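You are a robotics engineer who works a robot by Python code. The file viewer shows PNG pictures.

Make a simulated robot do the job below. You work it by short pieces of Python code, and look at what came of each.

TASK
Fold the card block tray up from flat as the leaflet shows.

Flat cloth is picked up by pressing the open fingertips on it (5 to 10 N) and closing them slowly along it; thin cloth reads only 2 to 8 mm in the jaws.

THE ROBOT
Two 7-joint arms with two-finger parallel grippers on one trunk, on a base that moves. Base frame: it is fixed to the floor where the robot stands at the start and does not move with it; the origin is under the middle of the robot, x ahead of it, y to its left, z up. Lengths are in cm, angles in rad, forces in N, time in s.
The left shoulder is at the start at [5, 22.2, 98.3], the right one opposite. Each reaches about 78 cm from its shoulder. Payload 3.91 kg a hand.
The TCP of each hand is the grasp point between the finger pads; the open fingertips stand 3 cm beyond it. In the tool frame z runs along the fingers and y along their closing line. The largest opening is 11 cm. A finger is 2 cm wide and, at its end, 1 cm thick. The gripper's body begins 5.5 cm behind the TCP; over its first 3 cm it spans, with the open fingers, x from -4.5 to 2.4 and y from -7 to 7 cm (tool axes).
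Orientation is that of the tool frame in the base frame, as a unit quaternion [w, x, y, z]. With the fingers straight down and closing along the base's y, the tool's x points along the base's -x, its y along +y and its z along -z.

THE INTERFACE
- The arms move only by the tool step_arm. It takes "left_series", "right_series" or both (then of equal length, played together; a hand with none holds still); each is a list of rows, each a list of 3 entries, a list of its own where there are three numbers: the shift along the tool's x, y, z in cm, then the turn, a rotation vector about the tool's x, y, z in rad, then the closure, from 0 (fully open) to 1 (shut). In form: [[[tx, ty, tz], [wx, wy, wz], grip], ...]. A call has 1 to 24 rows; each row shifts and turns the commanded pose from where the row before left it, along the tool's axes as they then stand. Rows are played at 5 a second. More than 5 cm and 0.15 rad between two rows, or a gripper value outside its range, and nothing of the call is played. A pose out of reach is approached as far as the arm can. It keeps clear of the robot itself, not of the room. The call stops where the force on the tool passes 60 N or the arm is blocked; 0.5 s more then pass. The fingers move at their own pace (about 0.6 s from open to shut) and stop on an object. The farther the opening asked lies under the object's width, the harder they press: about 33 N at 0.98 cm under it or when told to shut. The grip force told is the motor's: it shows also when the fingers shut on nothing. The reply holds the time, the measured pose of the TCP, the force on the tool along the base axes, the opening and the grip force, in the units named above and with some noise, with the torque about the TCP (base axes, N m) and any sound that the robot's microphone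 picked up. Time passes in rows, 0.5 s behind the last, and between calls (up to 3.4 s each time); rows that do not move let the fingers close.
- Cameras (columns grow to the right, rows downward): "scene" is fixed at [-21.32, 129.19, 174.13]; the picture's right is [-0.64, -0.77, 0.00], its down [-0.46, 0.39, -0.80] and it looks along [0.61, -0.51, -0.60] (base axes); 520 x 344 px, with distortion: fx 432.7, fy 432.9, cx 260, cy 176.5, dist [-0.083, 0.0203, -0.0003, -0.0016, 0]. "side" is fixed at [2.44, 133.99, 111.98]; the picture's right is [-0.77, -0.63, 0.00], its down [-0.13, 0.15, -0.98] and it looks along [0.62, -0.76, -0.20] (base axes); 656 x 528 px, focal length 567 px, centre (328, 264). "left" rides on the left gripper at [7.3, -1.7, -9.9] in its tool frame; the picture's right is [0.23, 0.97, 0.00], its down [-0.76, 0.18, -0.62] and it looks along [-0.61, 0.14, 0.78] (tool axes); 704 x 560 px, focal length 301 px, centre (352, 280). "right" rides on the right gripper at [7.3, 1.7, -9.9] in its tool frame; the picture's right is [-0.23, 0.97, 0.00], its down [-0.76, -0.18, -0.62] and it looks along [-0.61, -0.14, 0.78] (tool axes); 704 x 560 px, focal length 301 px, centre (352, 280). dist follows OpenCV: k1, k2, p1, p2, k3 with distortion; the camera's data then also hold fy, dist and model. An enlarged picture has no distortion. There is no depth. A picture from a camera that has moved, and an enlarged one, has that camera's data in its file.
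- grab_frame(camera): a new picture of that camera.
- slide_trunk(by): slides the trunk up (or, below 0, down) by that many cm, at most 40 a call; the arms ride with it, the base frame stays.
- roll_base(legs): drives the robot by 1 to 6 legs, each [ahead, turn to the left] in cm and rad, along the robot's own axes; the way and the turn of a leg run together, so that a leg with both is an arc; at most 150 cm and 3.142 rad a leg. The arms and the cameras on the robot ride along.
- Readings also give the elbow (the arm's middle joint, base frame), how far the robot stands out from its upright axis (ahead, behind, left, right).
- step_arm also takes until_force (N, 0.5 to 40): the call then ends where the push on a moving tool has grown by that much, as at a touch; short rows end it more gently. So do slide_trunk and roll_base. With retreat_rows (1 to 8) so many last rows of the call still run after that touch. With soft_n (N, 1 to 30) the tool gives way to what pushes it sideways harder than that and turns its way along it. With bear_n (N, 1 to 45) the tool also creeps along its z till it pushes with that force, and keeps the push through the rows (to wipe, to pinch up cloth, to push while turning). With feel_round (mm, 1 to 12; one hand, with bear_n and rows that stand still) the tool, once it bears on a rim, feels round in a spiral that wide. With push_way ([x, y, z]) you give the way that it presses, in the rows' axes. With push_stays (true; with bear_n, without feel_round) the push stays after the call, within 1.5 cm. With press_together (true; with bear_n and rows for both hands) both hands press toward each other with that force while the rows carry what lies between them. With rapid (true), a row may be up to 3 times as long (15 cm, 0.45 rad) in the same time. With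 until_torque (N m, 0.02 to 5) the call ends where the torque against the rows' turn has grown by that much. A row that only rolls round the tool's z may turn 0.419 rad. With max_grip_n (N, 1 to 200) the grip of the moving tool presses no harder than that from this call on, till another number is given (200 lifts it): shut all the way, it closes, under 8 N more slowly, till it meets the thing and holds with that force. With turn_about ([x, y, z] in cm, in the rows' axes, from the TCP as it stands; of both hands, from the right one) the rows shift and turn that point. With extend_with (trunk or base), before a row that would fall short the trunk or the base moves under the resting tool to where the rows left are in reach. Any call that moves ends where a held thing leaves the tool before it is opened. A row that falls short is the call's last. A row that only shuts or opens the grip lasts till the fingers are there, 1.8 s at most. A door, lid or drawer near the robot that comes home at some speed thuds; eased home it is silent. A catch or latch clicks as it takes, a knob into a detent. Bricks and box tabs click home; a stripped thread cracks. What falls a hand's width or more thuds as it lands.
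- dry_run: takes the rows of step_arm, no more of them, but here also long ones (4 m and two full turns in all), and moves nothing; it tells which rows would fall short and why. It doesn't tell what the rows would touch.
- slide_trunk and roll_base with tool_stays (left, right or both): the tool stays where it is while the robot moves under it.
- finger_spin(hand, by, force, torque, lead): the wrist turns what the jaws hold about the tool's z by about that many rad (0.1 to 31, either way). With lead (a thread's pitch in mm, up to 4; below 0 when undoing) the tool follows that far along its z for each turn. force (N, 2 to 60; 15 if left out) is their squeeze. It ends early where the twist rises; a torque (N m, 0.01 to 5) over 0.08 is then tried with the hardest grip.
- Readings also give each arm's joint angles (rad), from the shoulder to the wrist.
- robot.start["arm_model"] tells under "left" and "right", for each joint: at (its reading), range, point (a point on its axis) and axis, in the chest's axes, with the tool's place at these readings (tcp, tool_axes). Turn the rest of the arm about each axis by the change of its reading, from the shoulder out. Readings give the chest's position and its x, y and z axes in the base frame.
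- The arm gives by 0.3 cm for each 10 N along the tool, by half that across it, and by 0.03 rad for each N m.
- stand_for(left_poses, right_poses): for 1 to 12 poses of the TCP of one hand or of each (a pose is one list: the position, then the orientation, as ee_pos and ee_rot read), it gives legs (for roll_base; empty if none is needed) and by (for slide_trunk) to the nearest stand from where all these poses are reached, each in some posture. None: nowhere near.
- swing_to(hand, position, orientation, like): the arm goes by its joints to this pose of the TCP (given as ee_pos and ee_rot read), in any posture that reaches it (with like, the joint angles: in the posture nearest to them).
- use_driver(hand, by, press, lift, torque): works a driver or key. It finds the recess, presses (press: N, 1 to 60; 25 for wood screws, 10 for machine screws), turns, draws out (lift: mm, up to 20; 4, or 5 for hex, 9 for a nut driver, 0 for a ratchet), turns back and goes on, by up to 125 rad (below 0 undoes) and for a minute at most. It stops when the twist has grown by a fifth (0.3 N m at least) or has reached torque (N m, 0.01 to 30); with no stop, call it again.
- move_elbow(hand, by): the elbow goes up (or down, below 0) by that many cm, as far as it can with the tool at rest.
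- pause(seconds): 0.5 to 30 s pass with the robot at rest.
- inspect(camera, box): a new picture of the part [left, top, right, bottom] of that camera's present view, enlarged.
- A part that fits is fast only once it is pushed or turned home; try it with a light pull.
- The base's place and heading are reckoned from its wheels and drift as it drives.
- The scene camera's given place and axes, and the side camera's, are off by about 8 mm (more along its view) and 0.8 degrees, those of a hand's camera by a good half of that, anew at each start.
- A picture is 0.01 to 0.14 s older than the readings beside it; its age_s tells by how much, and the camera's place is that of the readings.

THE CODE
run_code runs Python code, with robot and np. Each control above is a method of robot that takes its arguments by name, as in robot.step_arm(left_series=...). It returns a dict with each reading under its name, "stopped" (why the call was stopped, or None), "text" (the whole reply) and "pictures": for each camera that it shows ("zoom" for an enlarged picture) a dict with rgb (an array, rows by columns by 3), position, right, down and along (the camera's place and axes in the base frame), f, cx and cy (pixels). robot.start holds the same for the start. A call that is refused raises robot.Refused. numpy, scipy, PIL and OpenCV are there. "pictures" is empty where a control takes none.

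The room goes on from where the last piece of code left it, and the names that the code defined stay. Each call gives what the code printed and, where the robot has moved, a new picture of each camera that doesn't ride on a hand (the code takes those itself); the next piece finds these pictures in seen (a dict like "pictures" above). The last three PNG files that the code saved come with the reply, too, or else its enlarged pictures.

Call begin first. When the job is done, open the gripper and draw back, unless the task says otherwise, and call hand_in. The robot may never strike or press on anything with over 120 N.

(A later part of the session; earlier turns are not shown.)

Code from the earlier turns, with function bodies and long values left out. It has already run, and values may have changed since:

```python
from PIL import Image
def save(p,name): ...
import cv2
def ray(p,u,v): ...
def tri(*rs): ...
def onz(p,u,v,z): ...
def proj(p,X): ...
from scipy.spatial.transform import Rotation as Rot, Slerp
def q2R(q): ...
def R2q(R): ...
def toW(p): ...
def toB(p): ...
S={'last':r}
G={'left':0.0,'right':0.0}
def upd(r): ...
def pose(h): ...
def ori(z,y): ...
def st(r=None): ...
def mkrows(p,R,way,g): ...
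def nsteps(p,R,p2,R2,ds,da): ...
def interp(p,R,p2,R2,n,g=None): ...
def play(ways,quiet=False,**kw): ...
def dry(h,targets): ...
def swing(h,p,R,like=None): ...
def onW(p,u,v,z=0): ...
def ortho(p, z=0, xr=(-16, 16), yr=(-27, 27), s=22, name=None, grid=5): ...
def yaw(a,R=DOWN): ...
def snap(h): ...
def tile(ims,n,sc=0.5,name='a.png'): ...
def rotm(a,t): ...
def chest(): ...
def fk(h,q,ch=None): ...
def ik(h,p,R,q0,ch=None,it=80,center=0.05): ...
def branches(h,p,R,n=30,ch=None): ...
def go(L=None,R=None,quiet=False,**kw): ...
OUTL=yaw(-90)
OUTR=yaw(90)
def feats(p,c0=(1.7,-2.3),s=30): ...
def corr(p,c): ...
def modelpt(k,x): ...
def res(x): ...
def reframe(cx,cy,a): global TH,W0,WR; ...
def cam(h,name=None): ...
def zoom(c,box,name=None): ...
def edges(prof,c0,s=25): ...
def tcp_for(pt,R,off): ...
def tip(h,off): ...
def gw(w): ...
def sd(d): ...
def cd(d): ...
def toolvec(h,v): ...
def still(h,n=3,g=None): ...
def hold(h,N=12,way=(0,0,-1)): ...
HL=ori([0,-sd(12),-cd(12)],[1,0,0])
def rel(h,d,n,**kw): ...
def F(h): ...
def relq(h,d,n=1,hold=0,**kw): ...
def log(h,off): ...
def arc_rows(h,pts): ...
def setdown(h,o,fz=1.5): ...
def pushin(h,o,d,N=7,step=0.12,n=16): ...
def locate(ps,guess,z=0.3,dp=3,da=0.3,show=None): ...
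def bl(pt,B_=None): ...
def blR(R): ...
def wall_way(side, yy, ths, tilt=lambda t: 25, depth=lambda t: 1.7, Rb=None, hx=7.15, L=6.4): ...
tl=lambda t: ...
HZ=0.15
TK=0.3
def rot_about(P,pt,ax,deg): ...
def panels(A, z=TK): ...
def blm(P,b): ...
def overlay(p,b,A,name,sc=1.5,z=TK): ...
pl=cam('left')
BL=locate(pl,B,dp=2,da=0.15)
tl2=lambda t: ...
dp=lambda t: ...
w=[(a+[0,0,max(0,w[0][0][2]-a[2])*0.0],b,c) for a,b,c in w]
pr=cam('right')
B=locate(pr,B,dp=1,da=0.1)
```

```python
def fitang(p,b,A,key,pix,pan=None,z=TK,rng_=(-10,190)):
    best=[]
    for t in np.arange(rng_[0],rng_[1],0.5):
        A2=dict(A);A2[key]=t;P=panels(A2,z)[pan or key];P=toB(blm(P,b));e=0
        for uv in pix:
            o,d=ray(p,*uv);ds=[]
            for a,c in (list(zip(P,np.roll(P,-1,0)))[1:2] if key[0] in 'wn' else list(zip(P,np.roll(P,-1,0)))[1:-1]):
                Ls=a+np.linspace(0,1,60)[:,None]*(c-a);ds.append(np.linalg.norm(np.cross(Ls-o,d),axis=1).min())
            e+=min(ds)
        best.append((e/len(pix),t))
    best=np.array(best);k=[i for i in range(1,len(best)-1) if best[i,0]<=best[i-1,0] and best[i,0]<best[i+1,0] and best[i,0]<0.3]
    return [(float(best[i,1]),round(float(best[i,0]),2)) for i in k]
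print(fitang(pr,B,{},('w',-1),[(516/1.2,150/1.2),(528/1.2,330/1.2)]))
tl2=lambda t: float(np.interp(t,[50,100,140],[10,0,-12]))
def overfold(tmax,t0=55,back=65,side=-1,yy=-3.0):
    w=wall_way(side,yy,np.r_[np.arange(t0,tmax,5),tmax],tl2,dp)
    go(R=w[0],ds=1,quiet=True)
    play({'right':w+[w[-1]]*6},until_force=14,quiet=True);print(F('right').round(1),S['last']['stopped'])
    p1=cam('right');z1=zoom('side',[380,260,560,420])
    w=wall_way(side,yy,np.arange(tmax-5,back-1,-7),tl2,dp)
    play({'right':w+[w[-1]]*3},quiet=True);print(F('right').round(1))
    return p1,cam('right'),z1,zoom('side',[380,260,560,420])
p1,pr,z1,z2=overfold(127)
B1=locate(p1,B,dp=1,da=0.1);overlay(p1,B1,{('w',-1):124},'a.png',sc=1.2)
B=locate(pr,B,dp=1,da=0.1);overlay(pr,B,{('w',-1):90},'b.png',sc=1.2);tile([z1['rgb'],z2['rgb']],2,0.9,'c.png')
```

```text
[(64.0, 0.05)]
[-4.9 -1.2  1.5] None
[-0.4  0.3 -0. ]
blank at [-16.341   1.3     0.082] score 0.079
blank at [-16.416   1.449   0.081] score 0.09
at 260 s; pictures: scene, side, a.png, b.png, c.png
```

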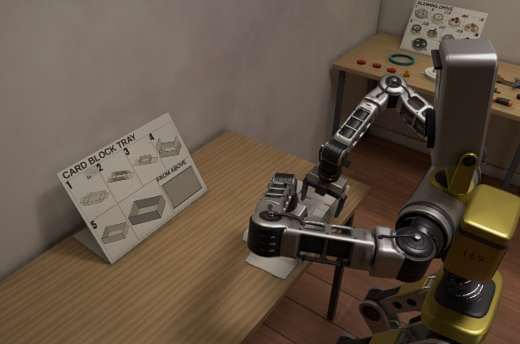

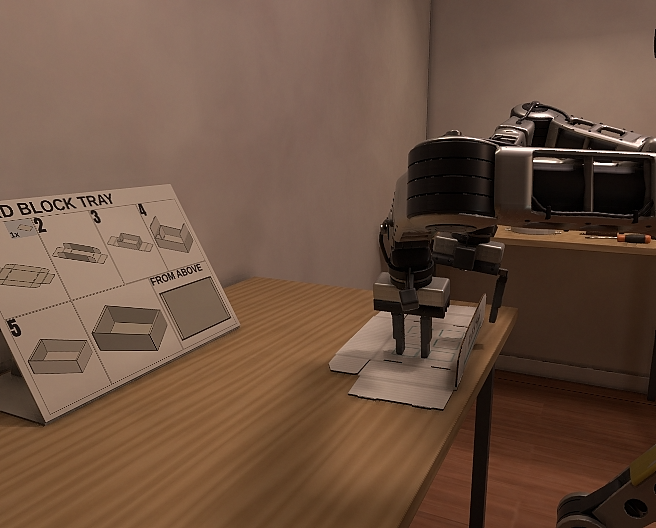

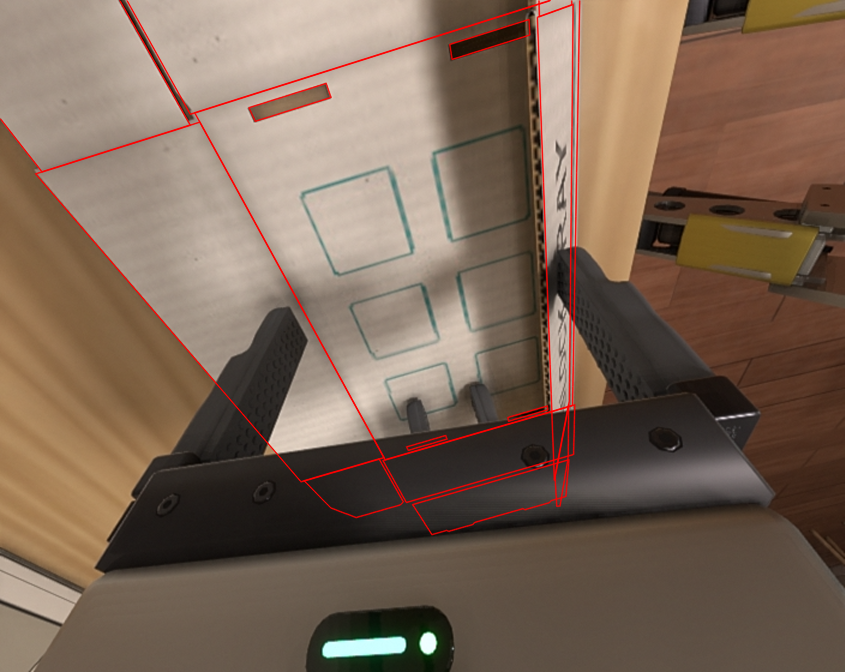

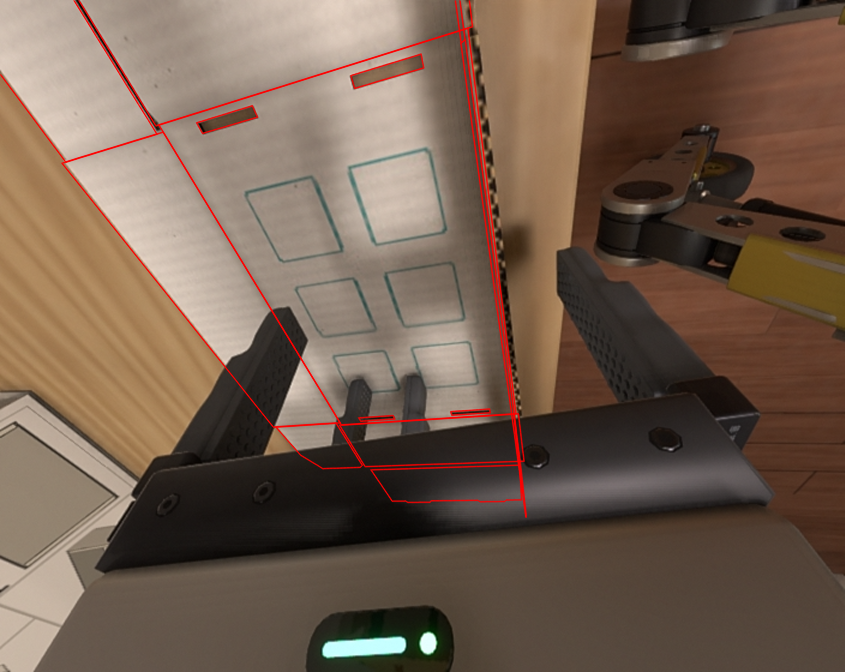

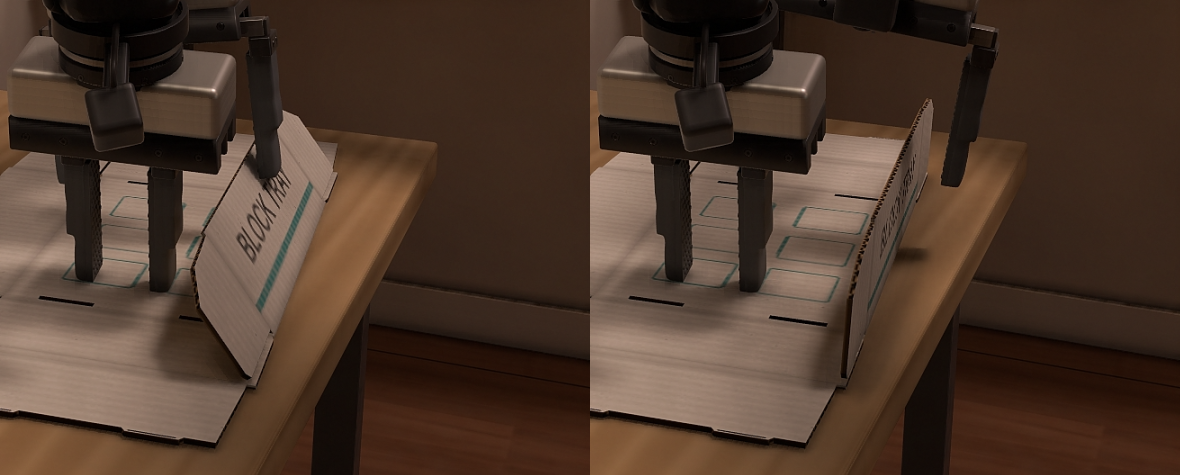

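```python
print(fitang(pr,B,{},('w',-1),[(480/1.2,100/1.2),(506/1.2,350/1.2)]))
go(L=(pose('left')[0]+[0,1,10],None),ds=2,quiet=True)
go(L=([-14,38,22],OUTL),quiet=True)
Q=blR(OUTR)
go(R=(pose('right')[0]+[0,0,4],None),ds=1.5,quiet=True)
go(R=(bl([-7.15,0,12]),Q,gw(4)),hold=2,quiet=True)
pr=cam('right');B=locate(pr,B,dp=1,da=0.1);Q=blR(OUTR);overlay(pr,B,{('w',-1):90},'a.png',sc=1.2)
go(R=(bl([-7.15,0,5.3]),Q),ds=1,hold=2,until_force=5)
r=upd(robot.step_arm(**still('right',8,1.0),max_grip_n=15));G['right']=1.0;st()
go(R=(pose('right')[0]+[0,0,4],None),ds=0.7,hold=3)
zoom('side',[300,230,560,430],'c.png');
```

```text
[(88.0, 0.14)]
!! off target
L p [-15.76  10.08  12.07] z [ 0.01 -0.21 -0.98] y [ 1.    0.05 -0.  ] F [ 0.4  0.7 -0.1] w 3.03 0.1 el [-29.  39.  34.]
R p [-20.39  -1.95   7.93] z [ 0.12  0.01 -0.99] y [-0.99 -0.08 -0.12] F [0.7 0.9 0.2] w 10.99 0.0 el [-27. -29.  37.]
t 261.1 stopped None ["left joints allow a turn about the tool's z of: [2.618, -3.84]"]
blank at [-16.297   1.305   0.081] score 0.086
L p [-13.88  37.91  22.15] z [ 0. -0. -1.] y [ 1. -0.  0.] F [ 0.3 -0.6  0.2] w 3.03 0.0 el [-40.  49.  36.]
R p [-23.4    0.74   5.3 ] z [-0. -0. -1.] y [-1.   -0.08  0.  ] F [-0.7 -0.3 -0.1] w 4.01 0.1 el [-25. -26.  35.]
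t 269.3 stopped None ["right joints allow a turn about the tool's z of: [3.142, -2.793]"]
L p [-13.88  37.91  22.14] z [ 0. -0. -1.] y [ 1. -0.  0.] F [-1.1  0.5 -0.1] w 3.03 0.1 el [-40.  49.  36.]
R p [-23.39   0.73   5.29] z [-0.  0. -1.] y [-1.   -0.08  0.  ] F [ 0.1 -0.1 -0.1] w 0.25 18.0 el [-25. -26.  35.]
t 272.7 stopped None ["right joints allow a turn about the tool's z of: [3.142, -2.793]"]
L p [-13.88  37.91  22.14] z [ 0. -0. -1.] y [ 1. -0.  0.] F [-0.6  0.8 -0.6] w 3.03 0.0 el [-40.  49.  36.]
R p [-23.36   0.84   9.13] z [-0.  0. -1.] y [-1.   -0.08  0.  ] F [ 0.7  0.3 -0.5] w 0.25 17.9 el [-26. -27.  37.]
t 274.6 stopped None ["right joints allow a turn about the tool's z of: [3.665, -2.793]"]
at 275 s; pictures: scene, side, a.png, c.png
```

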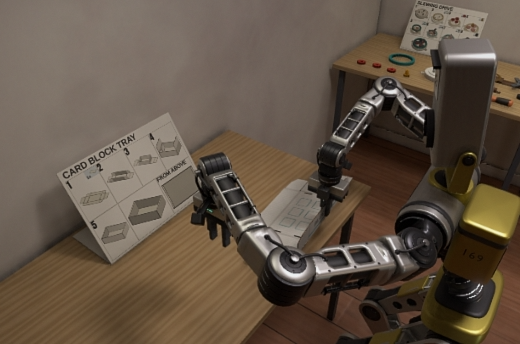

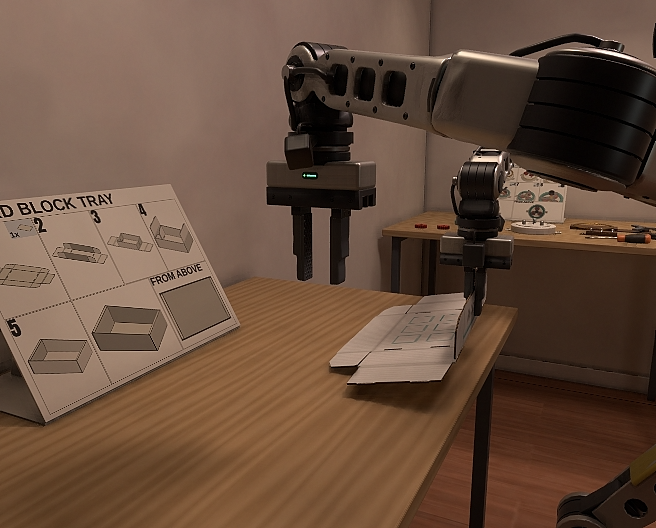

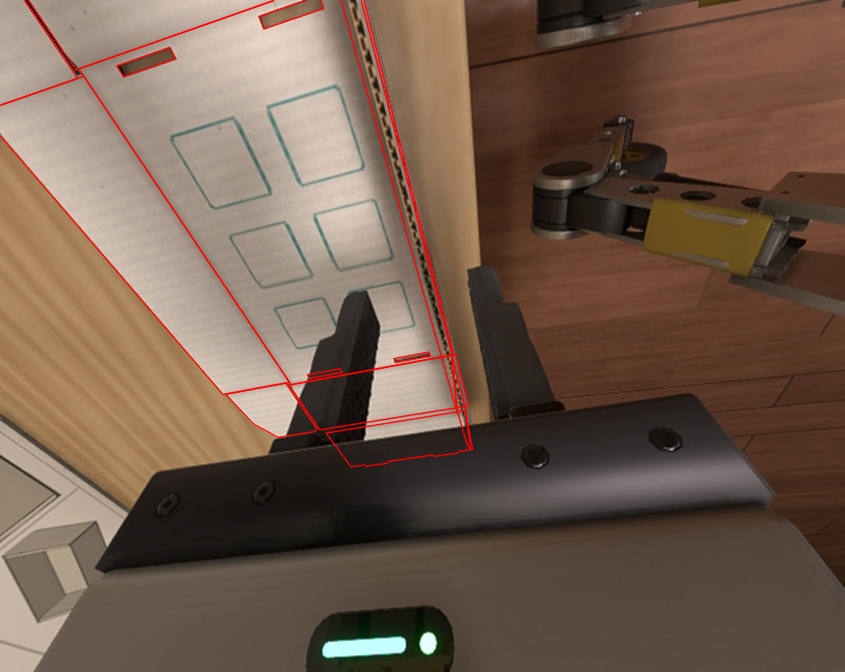

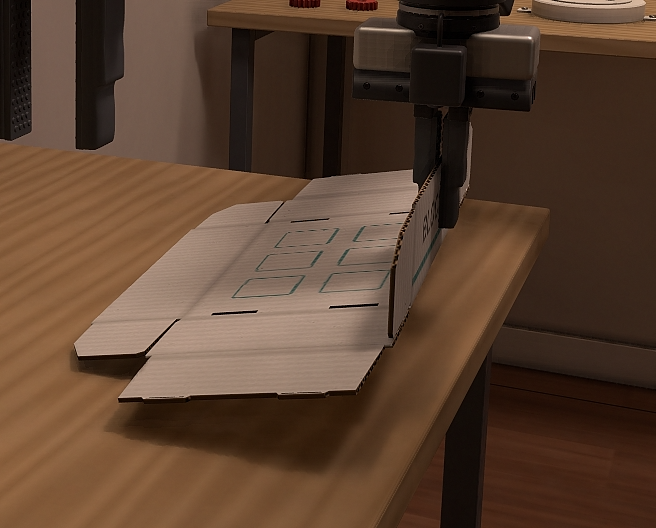

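```python
def carry_way(h,off,cs,psis,zs,R0):
    return [(np.r_[np.array(c)+Rot.from_euler('z',a).apply([off[0],off[1],0])[:2],z],Rot.from_euler('z',a)*R0,None) for c,a,z in zip(cs,psis,zs)]
n=36;u=np.linspace(0,1,n+1)[1:];e=u*u*(3-2*u)*0.5+u*0.5
cs=[(np.interp(k,[0,0.2,0.8,1],[B[0],-12,-12,-16.8]),1.0) for k in u]
w=carry_way('right',(-7.15,0),cs,B[2]+(-np.pi-B[2])*e,np.interp(u,[0,0.1,1],[9.2,10.5,10.5]),OUTR)
t=dry('right',w[3::4]);print(t)
if t.startswith('every'):
    play({'right':w});print(S['last']['right_joint angles'])
    zoom('side',[300,230,560,430],'c.png')
```

```text
every row is in reach
L p [-13.88  37.92  22.12] z [ 0. -0. -1.] y [ 1. -0.  0.] F [ 0.9 -0.3  0.1] w 3.03 0.0 el [-40.  49.  36.]
R p [-9.74  1.04 10.48] z [ 0. -0. -1.] y [ 1. -0.  0.] F [ 0.  -0.3 -0.3] w 0.25 17.7 el [-26. -21.  40.]
t 282.6 stopped None ["right joints allow a turn about the tool's z of: [0.698, -5.585]"]
[1.995, 0.073, -2.211, 1.307, 2.185, -1.164, 2.552]
at 283 s; pictures: scene, side, c.png
```

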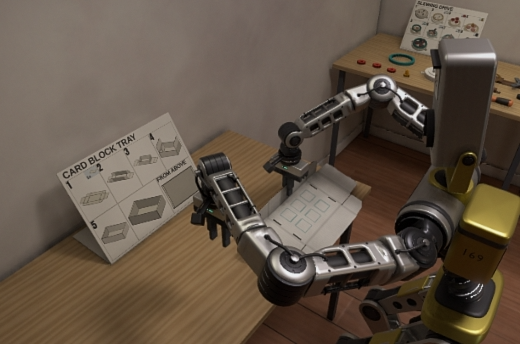

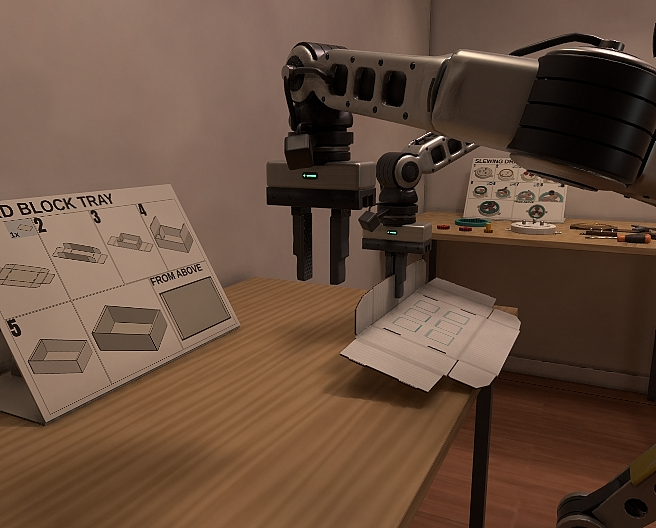

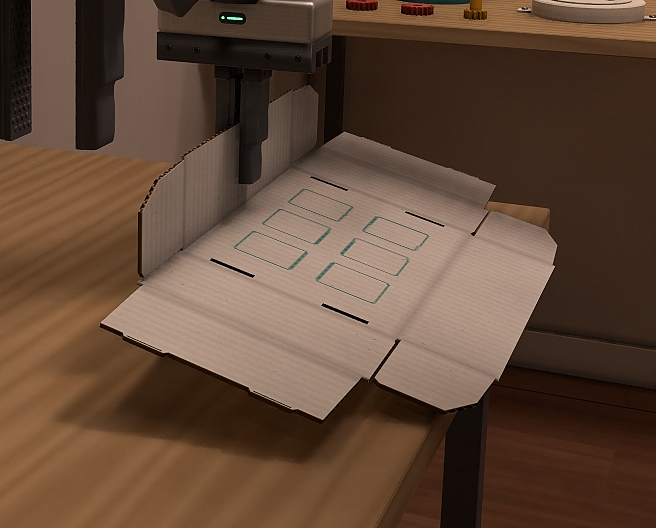

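```python
go(R=([-9.65,1,5.35],None),ds=0.8,hold=1)
go(R=(None,None,gw(4)),hold=3,quiet=True)
go(R=([-10,0,15],None),ds=2,quiet=True)
go(R=([-16,-8,17],yaw(0)),da=0.14,quiet=True)
go(L=([-14,15,18],OUTL),R=([-18,-8,17],OUTR,0),hold=2,da=0.14,quiet=True)
pr=cam('right');B=locate(pr,(-16.8,1,0),dp=2,da=0.15);overlay(pr,B,{('w',1):90},'a.png',sc=1.2)
pl=cam('left');BL=locate(pl,B,dp=1,da=0.1);overlay(pl,BL,{('w',1):90},'b.png',sc=1.2)
zoom('side',[300,230,560,430],'c.png');
```

```text
L p [-13.88  37.9   22.14] z [ 0.  0. -1.] y [ 1. -0.  0.] F [-0.1  0.2  0.4] w 3.03 0.0 el [-40.  49.  36.]
R p [-9.75  0.99  5.51] z [ 0. -0. -1.] y [ 1. -0.  0.] F [-0.6 -0.1 -1.7] w 0.25 17.4 el [-25. -20.  37.]
t 284.5 stopped None ["right joints allow a turn about the tool's z of: [0.524, -5.585]"]
blank at [-1.6656e+01  8.8000e-01 -1.1000e-02] score 0.068
blank at [-1.6881e+01  7.3300e-01 -9.0000e-03] score 0.022
at 293 s; pictures: scene, side, a.png, b.png, c.png
```

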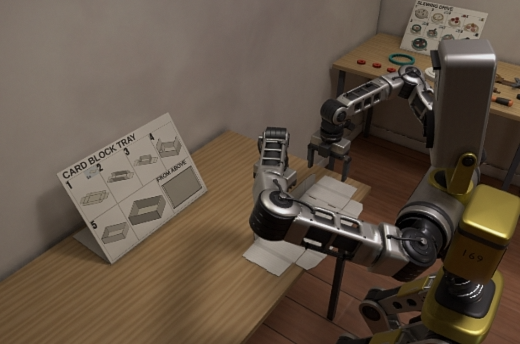

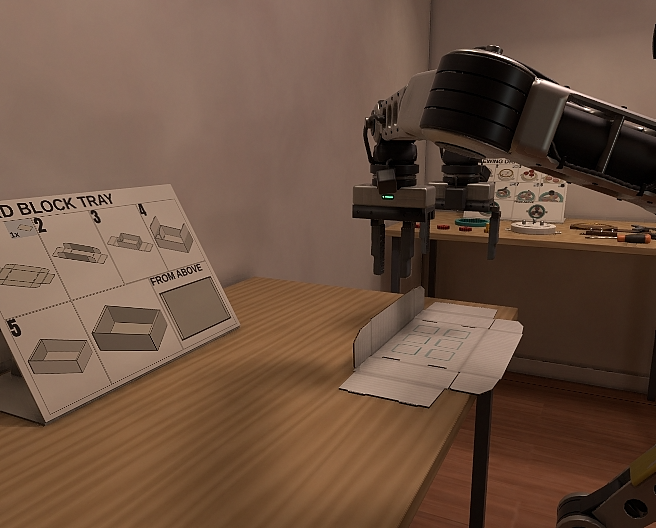

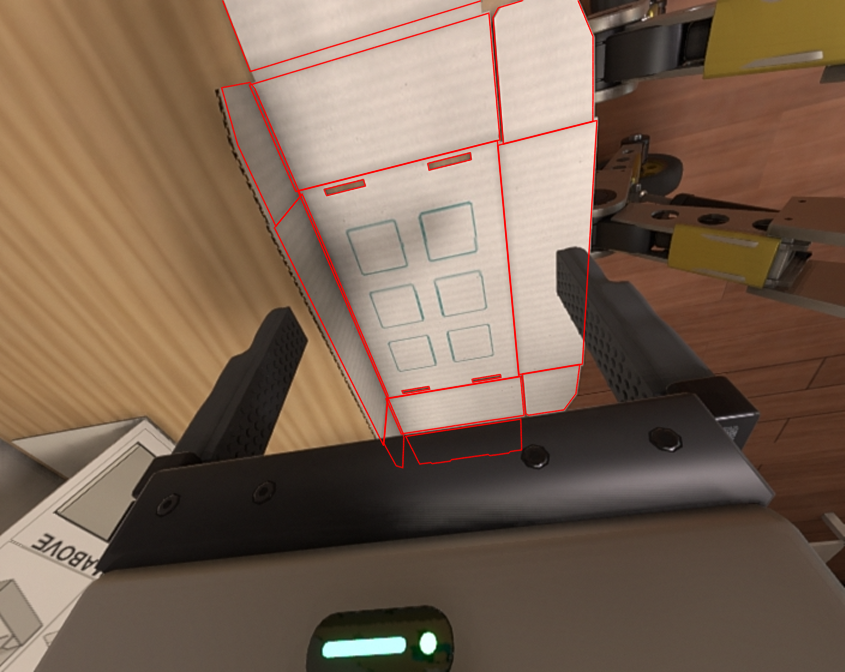

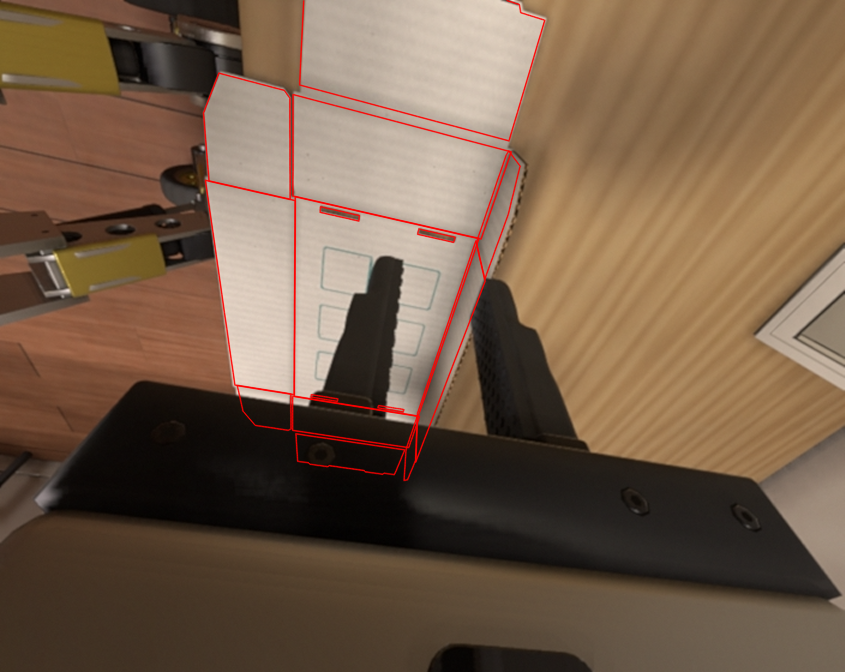

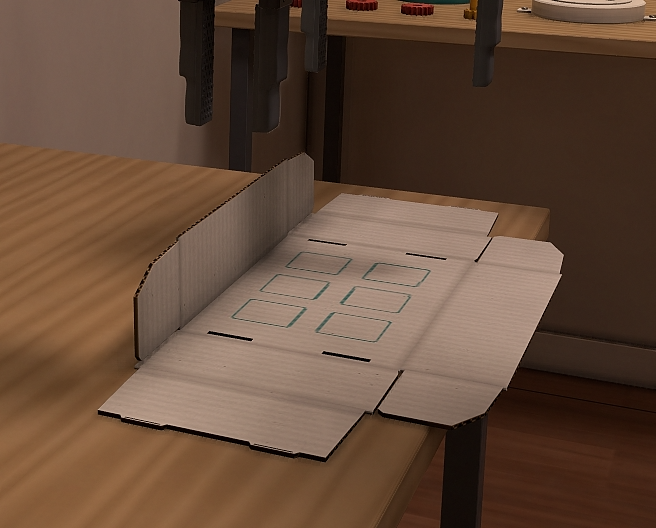

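```python
def wall_way(side,yy,ths,tilt=lambda t:25,depth=lambda t:1.7,wd=6.5,hx=7.15,L=6.4):
    way=[]
    for t in ths:
        al=tilt(t);R=ori([-side*sd(al),0,-cd(al)],[-1,0,0]);off=[0,-side*wd/2,3]
        u=np.array([side*cd(t),0,sd(t)]);n=np.array([side*sd(t),0,-cd(t)]);H=np.array([side*hx,yy,0.15])
        if t<90-al: P=H+L*u+0.15*n+depth(t)*R.apply([0,0,1])
        else: P=H+(L-depth(t))*u+0.15*n
        way.append((tcp_for(bl(P),blR(R),off),blR(R),gw(wd)))
    return way
def holdL(pt,N=24,w=3,Q=None,b=None):
    Q=Q or blR(HL);b=BL if b is None else b
    go(L=(tcp_for(bl([pt[0],pt[1],9],b),Q,[0,0,3]),Q,gw(w)),hold=1,quiet=True)
    go(L=(tcp_for(bl([pt[0],pt[1],0.8],b),Q,[0,0,3]),Q),ds=1.2,hold=1,quiet=True)
    upd(robot.step_arm(**still('left',8),bear_n=N,push_way=toolvec('left',[0,0,-1]),push_stays=True));print('hold',F('left').round(1))
holdL([1.5,7])
robot.step_arm(**still('right',1),max_grip_n=200)
tl=lambda t: float(np.interp(t,[0,40,76,100,140],[33,33,18,0,-12]))
dp=lambda t: float(np.interp(t,[0,40,60],[2.0,2.0,1.5]))
w=wall_way(-1,-3.0,np.arange(0,73,3.5),tl,dp)
pre=(w[0][0]+[-2,0,5],w[0][1],gw(6.5));pre2=(w[0][0]+[-1.5,0,-0.3],w[0][1]);pre3=(w[0][0]+[-0.2,0,-0.3],w[0][1])
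t=dry('right',[pre,pre2]+w[::3]);print(t)
if t.startswith('every'):
    go(R=pre,hold=1,quiet=True);go(R=pre2,ds=1,hold=1,quiet=True);go(R=pre3,ds=0.5,hold=1,quiet=True)
    play({'right':w+[w[-1]]*3},until_force=12);print(F('right'))
    pr=cam('right');B=locate(pr,B,dp=1.2,da=0.1);overlay(pr,B,{('w',1):89,('w',-1):68},'a.png',sc=1.2)
    zoom('side',[340,240,560,420],'c.png')
```

```text
hold [-2.7  2.8 17.4]
every row is in reach
L p [-15.33   8.13   3.48] z [ 0.   -0.21 -0.98] y [ 1. -0.  0.] F [-3.1  3.3 22.3] w 3.02 0.0 el [-28.  37.  30.]
R p [-24.02  -2.06   8.6 ] z [ 0.35  0.   -0.94] y [-0.94  0.01 -0.35] F [-3.  -1.1 -1.4] w 6.52 2.0 el [-27. -28.  39.]
t 308.1 stopped None ["right joints allow a turn about the tool's z of: [2.967, -3.316]"]
[-3.53536756 -0.88666577 -1.29      ]
blank at [-1.6341e+01  7.0300e-01 -3.0000e-03] score 0.076
at 308 s; pictures: scene, side, a.png, c.png
```

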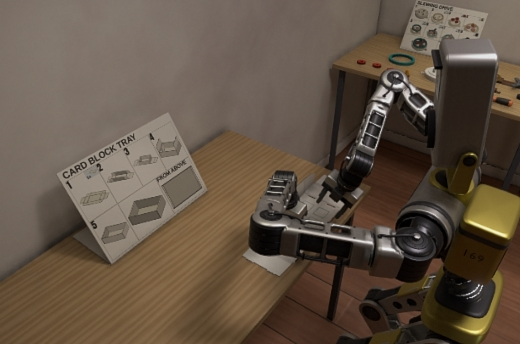

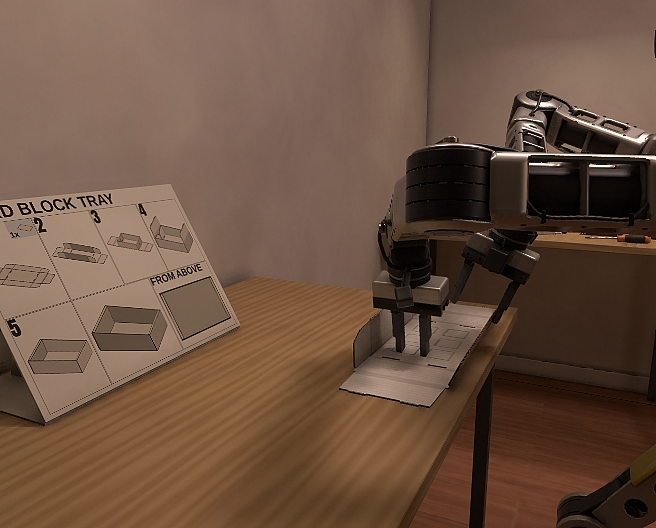

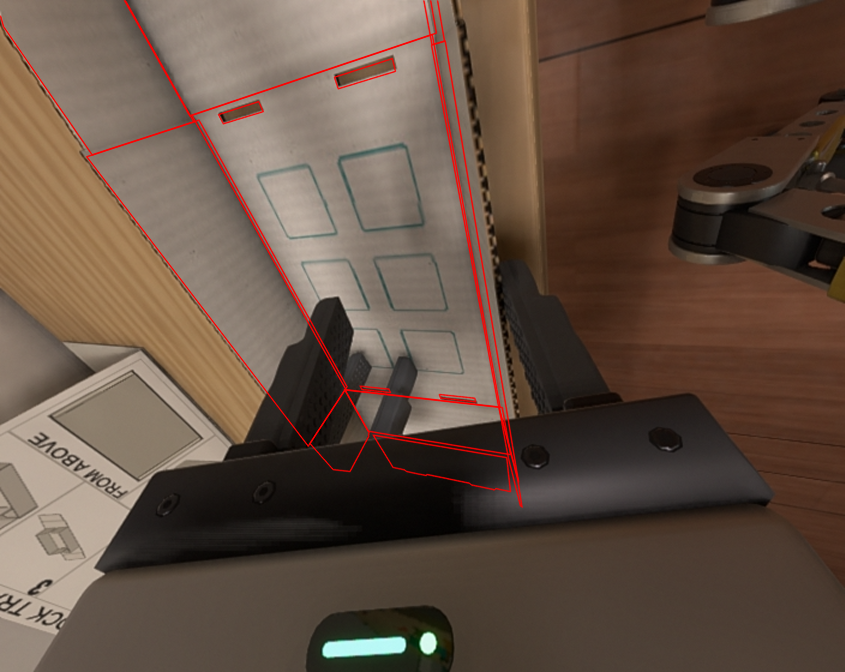

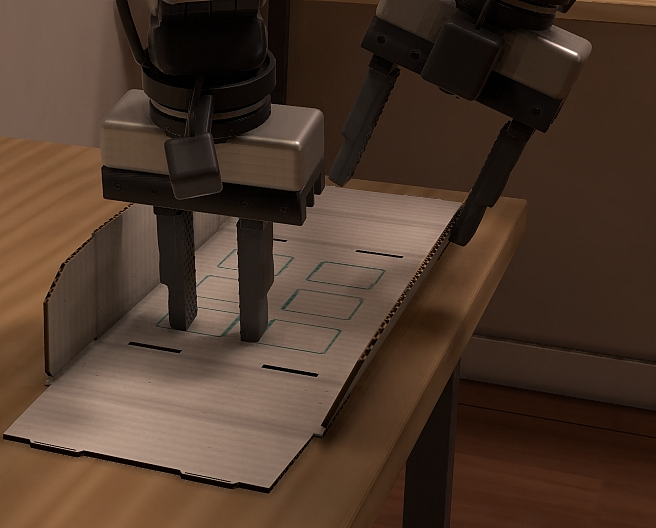

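```python
tl2=tl
p1,pr,z1,z2=overfold(128,t0=73,back=68)
B1=locate(p1,B,dp=1,da=0.1);overlay(p1,B1,{('w',-1):126,('w',1):89},'a.png',sc=1.2)
B=locate(pr,B,dp=1,da=0.1);overlay(pr,B,{('w',-1):90,('w',1):89},'b.png',sc=1.2);tile([z1['rgb'],z2['rgb']],2,0.9,'c.png')
```

```text
[-5.5  0.3  1.2] None
[ 0.1 -0.4  0.1]
blank at [-1.6235e+01  4.7800e-01  1.6000e-02] score 0.066
blank at [-1.6376e+01  4.6700e-01  1.4000e-02] score 0.068
at 316 s; pictures: scene, side, a.png, b.png, c.png
```

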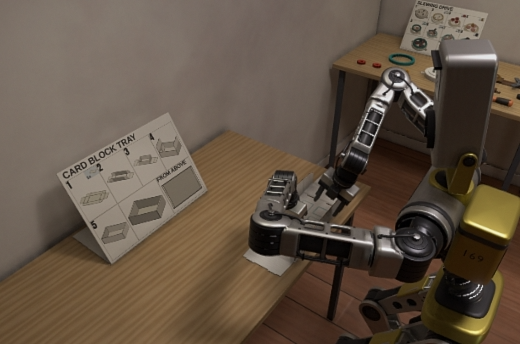

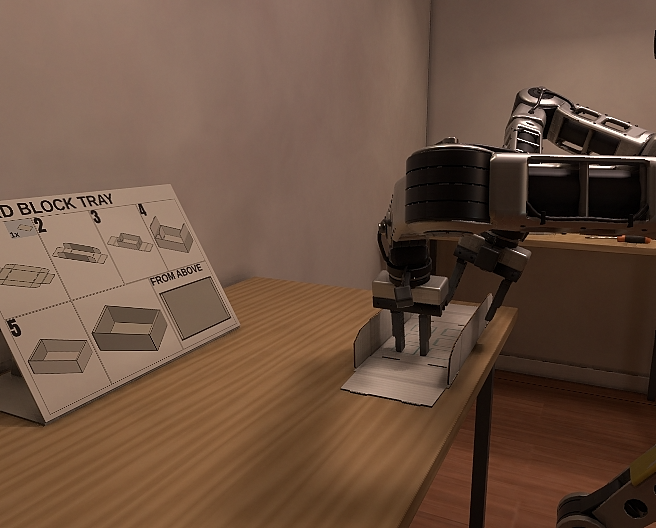

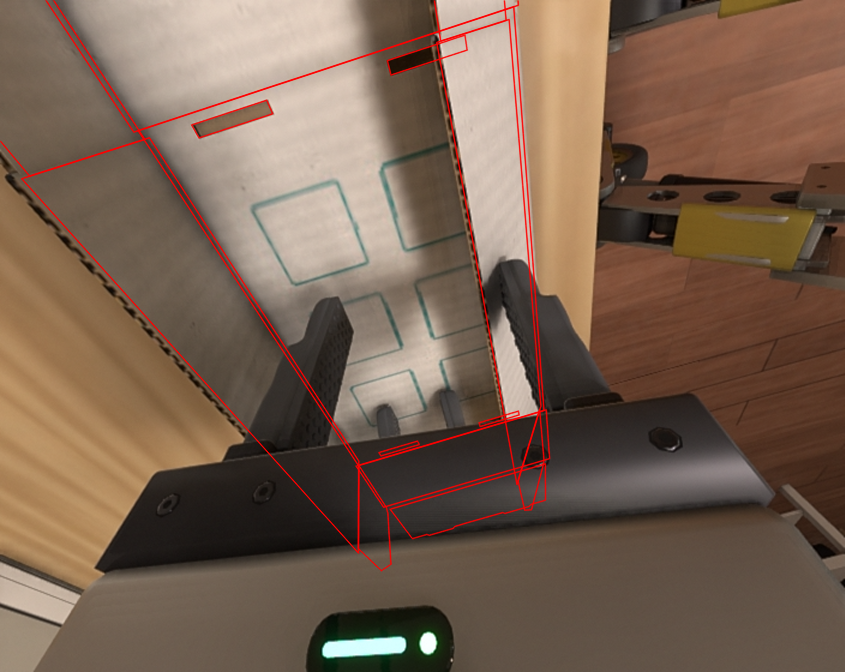

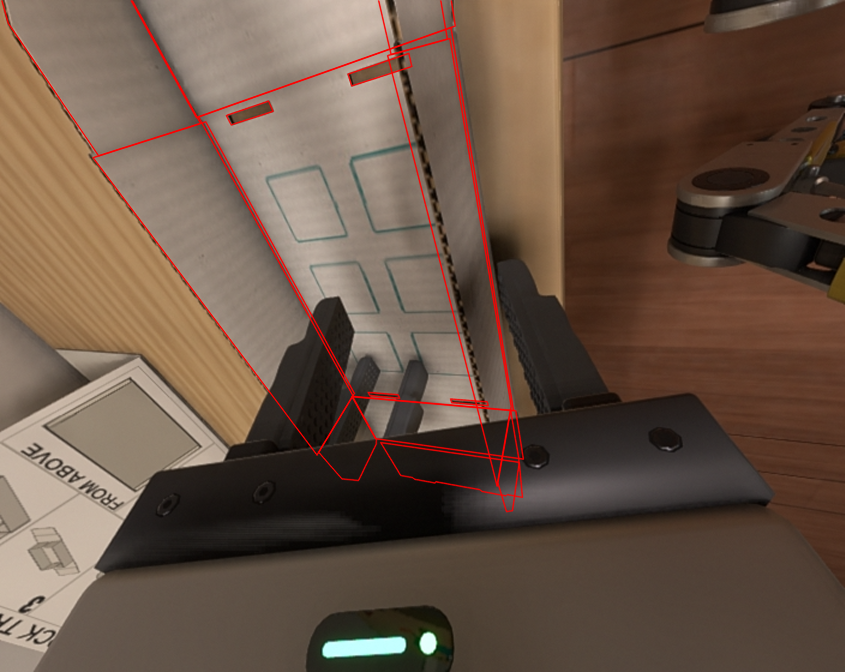

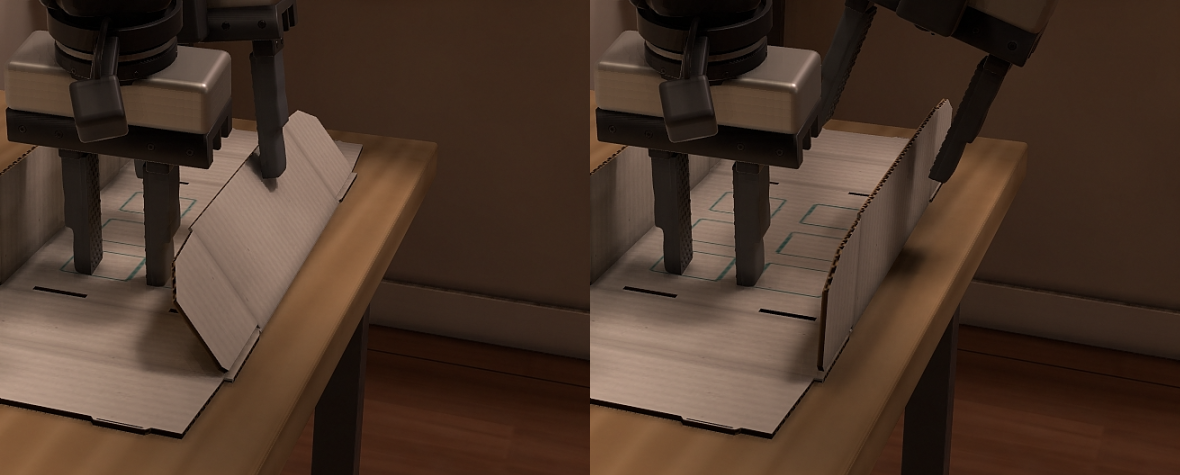

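```python
A={('w',-1):87.5,('w',1):89}
def ear_way(sx,sy,phis,Q,b,r=4.5,z=3.4):
    way=[]
    for f in phis:
        d=np.array([-sx*sd(f),sy*cd(f),0]);n=np.array([sx*cd(f),sy*sd(f),0])
        c=np.array([sx*7.15,sy*11,z])+r*d+(0.15+abs(n[0])*1.0+abs(n[1])*1.0)*n
        way.append((tcp_for(bl(c,b),Q,[0,0,3]),Q,1.0))
    return way
def fold_ear(h,sx,sy,fmax,b,f0=-14,back=72):
    Q=Rot.from_euler('z',b[2])*(OUTR if h=='right' else OUTL);K=h[0].upper()
    w=ear_way(sx,sy,np.r_[np.arange(f0,fmax-2,8),fmax],Q,b)
    if pose(h)[0][2]<11.5: go(**{K:(np.r_[pose(h)[0][:2],12.5],None)},ds=2,quiet=True)
    go(**{K:(np.r_[w[0][0][:2],12.5],Q,1.0)},hold=2,quiet=True)
    go(**{K:w[0]},ds=1.5,hold=1,quiet=True,until_force=6)
    if S['last']['stopped']: return None,None
    play({h:w+[w[-1]]*5},until_force=10,quiet=True);print(F(h).round(1),S['last']['stopped'])
    p1=cam(h)
    w=ear_way(sx,sy,np.arange(fmax-8,back,-9),Q,b)
    play({h:w+[w[-1]]},quiet=True)
    go(**{K:(np.r_[pose(h)[0][:2],12.5],None)},ds=2,quiet=True)
    return p1
def look(h,pt,b,Q=None,g=0):
    Q=Q or (OUTR if h=='right' else OUTL)
    go(**{h[0].upper():(bl(pt,b),Rot.from_euler('z',b[2])*Q,g)},hold=4,quiet=True);return cam(h)
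go(R=(pose('right')[0]+[-0.5,0,5],None),ds=1.5,quiet=True)
p1=fold_ear('right',-1,-1,122,B)
pr=look('right',[0,-8,14],B);B=locate(pr,B,dp=1,da=0.1)
overlay(p1,B,{**A,('e',-1,-1):120},'a.png',sc=1.2);overlay(pr,B,{**A,('e',-1,-1):90},'b.png',sc=1.2);zoom('side',[340,240,560,420],'c.png');
```

```text
[-0.4 -0.5  0.5] stopped in row 11 (right hand): the force on the tool changed by as much as was asked; the commanded pose now lies on the row's line, as far along as the tool got
Traceback (most recent call last):
  File "code47", line 26, in <module>
    p1=fold_ear('right',-1,-1,122,B)
  File "code47", line 19, in fold_ear
    play({h:w+[w[-1]]},quiet=True)
    ~~~~^^^^^^^^^^^^^^^^^^^^^^^^^^
  File "code6", line 41, in play
    r=upd(robot.step_arm(**{h+'_series':x[i:i+24] for h,x in rows.items()},**kw))
          ~~~~~~~~~~~~~~^^^^^^^^^^^^^^^^^^^^^^^^^^^^^^^^^^^^^^^^^^^^^^^^^^^^^^^^
Refused: row 1 steps farther than a row can; nothing moved
at 324 s; pictures: scene, side
```

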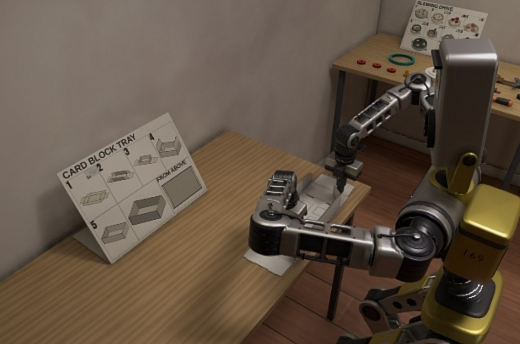

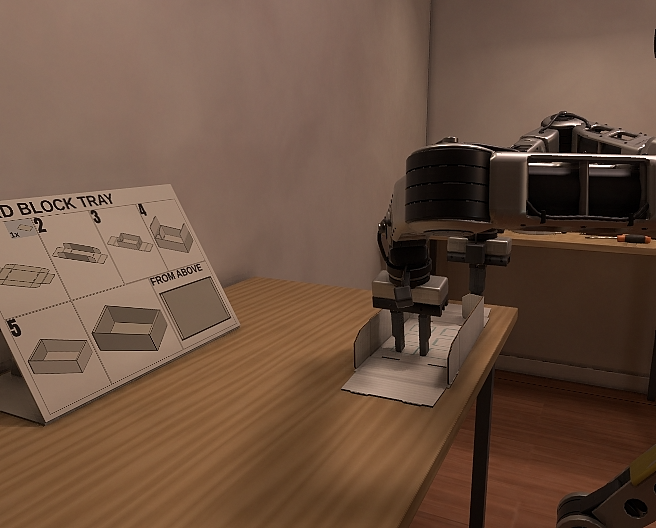

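```python
st();print(S['last']['text'][-400:])
pr=cam('right','a.png');zoom('side',[420,260,520,350],'c.png');zoom('left',[250,150,600,400],'b.png');print(tip('right',[0,0,3]),B)
```

```text
L p [-15.14   8.03   3.45] z [ 0.01 -0.21 -0.98] y [ 1.   -0.    0.01] F [ 1.1 -0.4 24. ] w 3.02 0.1 el [-28.  37.  30.]
R p [-20.84 -14.62   6.42] z [ 0.   -0.01 -1.  ] y [-1.   -0.01 -0.  ] F [-0.4 -0.5  0.5] w 0.02 25.7 el [-32. -39.  35.]
t 324.3 stopped stopped in row 11 (right hand): the force on the tool changed by as much as was asked; the commanded pose now lies on the row's line, as far along as the tool got ["right joints allow a turn about the tool's z of: [3.491, -2.618]", "stopped in row 11 (right hand): the force on the tool changed by as much as was asked; the commanded pose now lies on the row's line, as far along as the tool got"]
vel left (down, up): [-30.8, 17.4]
robot x, y, heading: [6.39, 42.11, 0.24]
stands out: [49.7, 29.3, 41.2, 48.4]
chest position: [6.22, 42.11, 106.55]
chest axes: [[0.971, 0.239, 0.0017], [-0.239, 0.971, 0.0002], [-0.0016, -0.0006, 1.0]]
stopped in row 11 (right hand): the force on the tool changed by as much as was asked; the commanded pose now lies on the row's line, as far along as the tool got
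[-20.84185294 -14.6417761    3.42007802] [-1.63764954e+01  4.66674215e-01  1.38188538e-02]
at 324 s; pictures: a.png, c.png, b.png
```

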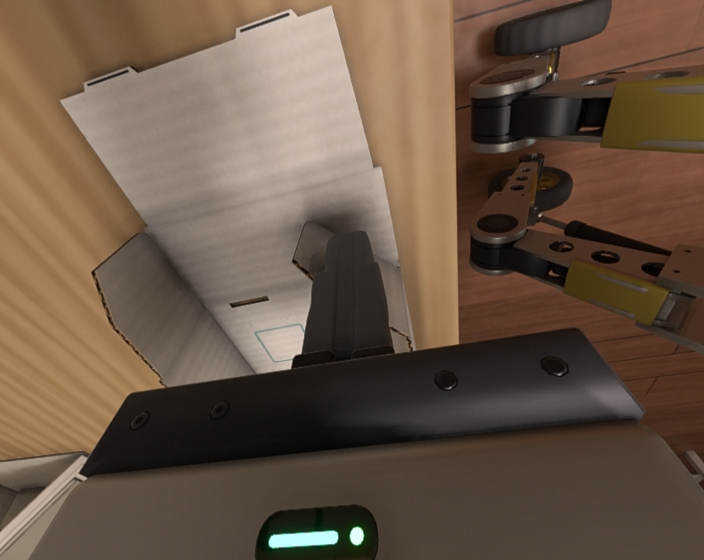

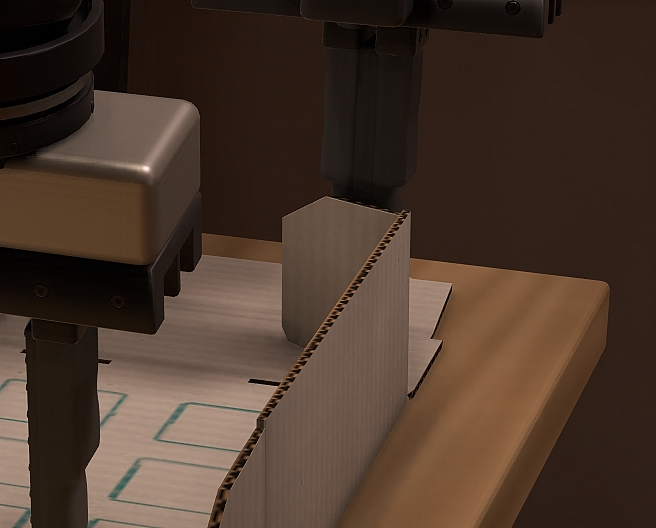

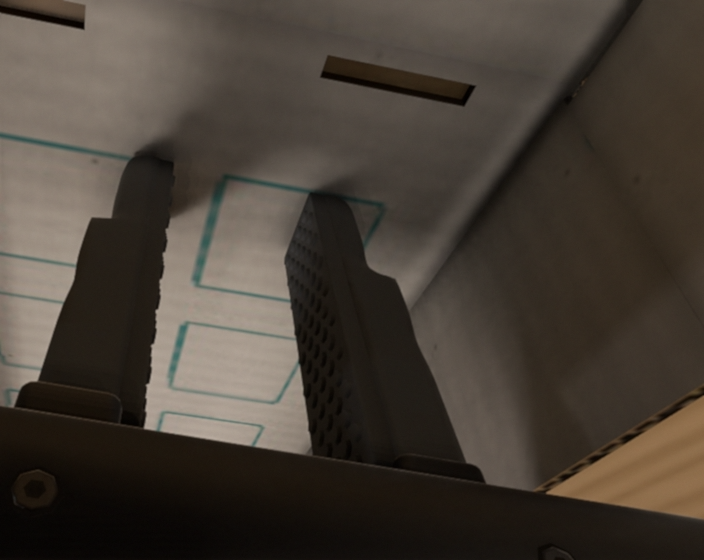

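```python
BL=locate(cam('left'),B,dp=1,da=0.1)
overlay(pr,B,{**A,('e',-1,-1):52},'a.png',sc=1.2)
Q=blR(OUTR)
for f in (52,58,64,70,76,82,88):
    w=ear_way(-1,-1,[f],Q,B)
    go(R=w[0],ds=0.35,hold=2,quiet=True,until_force=6);print(f,F('right').round(1),tip('right',[0,0,3]).round(2))
    if S['last']['stopped']: break
zoom('side',[420,260,520,350],'c.png');cam('right','b.png');
```

```text
blank at [-16.426   0.5     0.025] score 0.04
52 [-1.2 -0.4 -0.3] [-20.66 -14.6    3.38]
58 [-1.7 -1.5  0.6] [-20.36 -14.15   3.38]
64 [-0.9 -0.9  0.8] [-19.83 -13.83   3.36]
70 [-1.1 -0.8 -0. ] [-19.76 -13.43   3.5 ]
76 [ 0.4 -0.9  0.3] [-19.17 -13.19   3.24]
82 [-0.  -1.1 -0.6] [-19.07 -12.32   3.42]
88 [-0.4 -1.2 -0.3] [-18.89 -11.93   3.42]
at 332 s; pictures: scene, side, a.png, c.png, b.png
```

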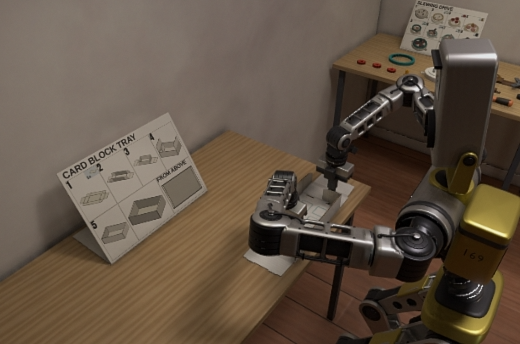

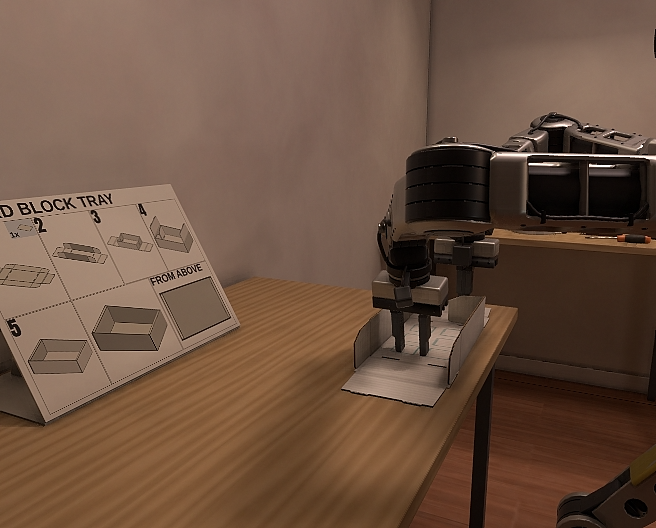

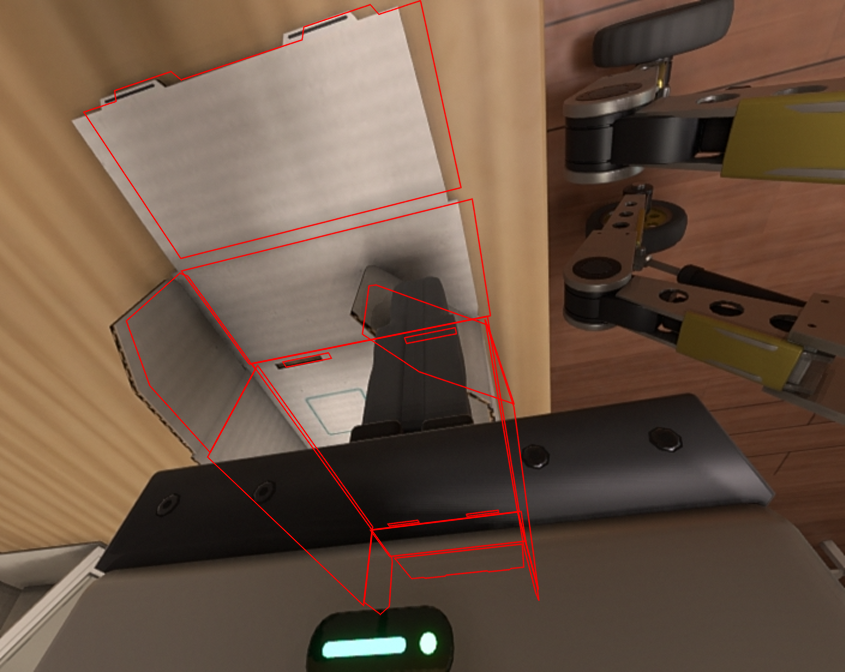

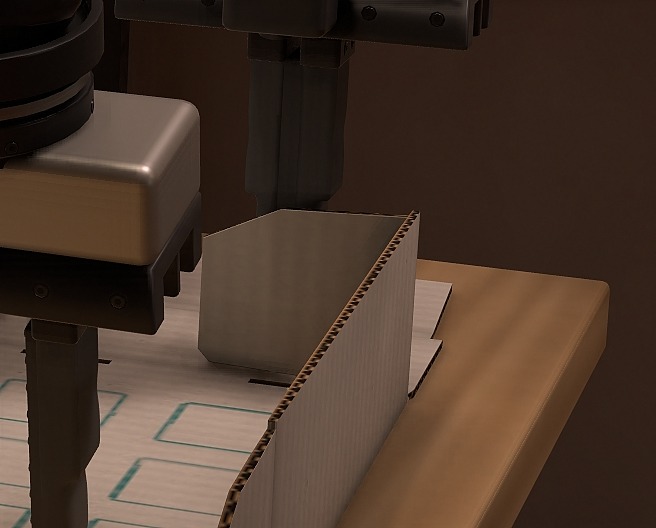

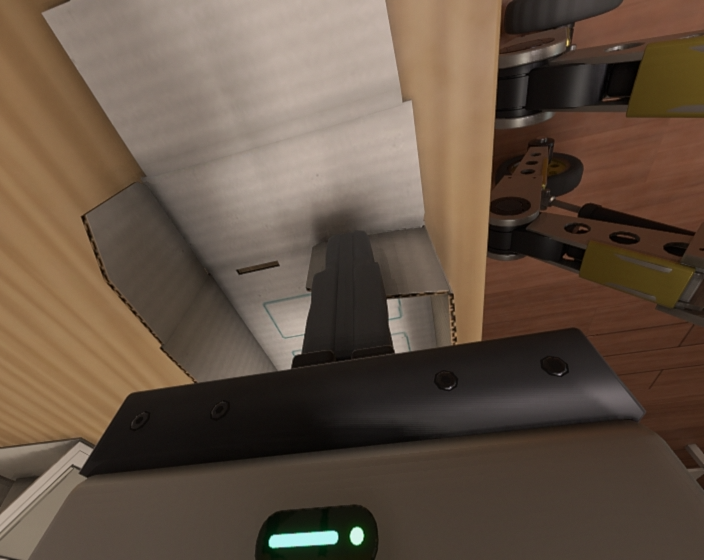

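```python
B=np.array([-16.25,0.5,0.025]);Q=blR(OUTR)
w=ear_way(-1,-1,np.arange(92,123,5),Q,B)
play({'right':w+[w[-1]]*5},until_force=6,quiet=True);print(F('right').round(1),S['last']['stopped'])
p1=cam('right')
if not S['last']['stopped']:
    w=ear_way(-1,-1,np.arange(114,66,-9),Q,B);play({'right':w+[w[-1]]},quiet=True)
    go(R=(np.r_[pose('right')[0][:2],12.5],None),ds=2,quiet=True)
    pr=look('right',[0,-7,14],B);B=locate(pr,B,dp=1,da=0.1)
    overlay(p1,B,{**A,('e',-1,-1):120},'a.png',sc=1.2);overlay(pr,B,{**A,('e',-1,-1):90},'b.png',sc=1.2)
zoom('side',[420,260,520,350],'c.png');
```

```text
[-0.3 -1.   0.2] None
blank at [-16.148   0.456   0.025] score 0.077
at 339 s; pictures: scene, side, a.png, b.png, c.png
```

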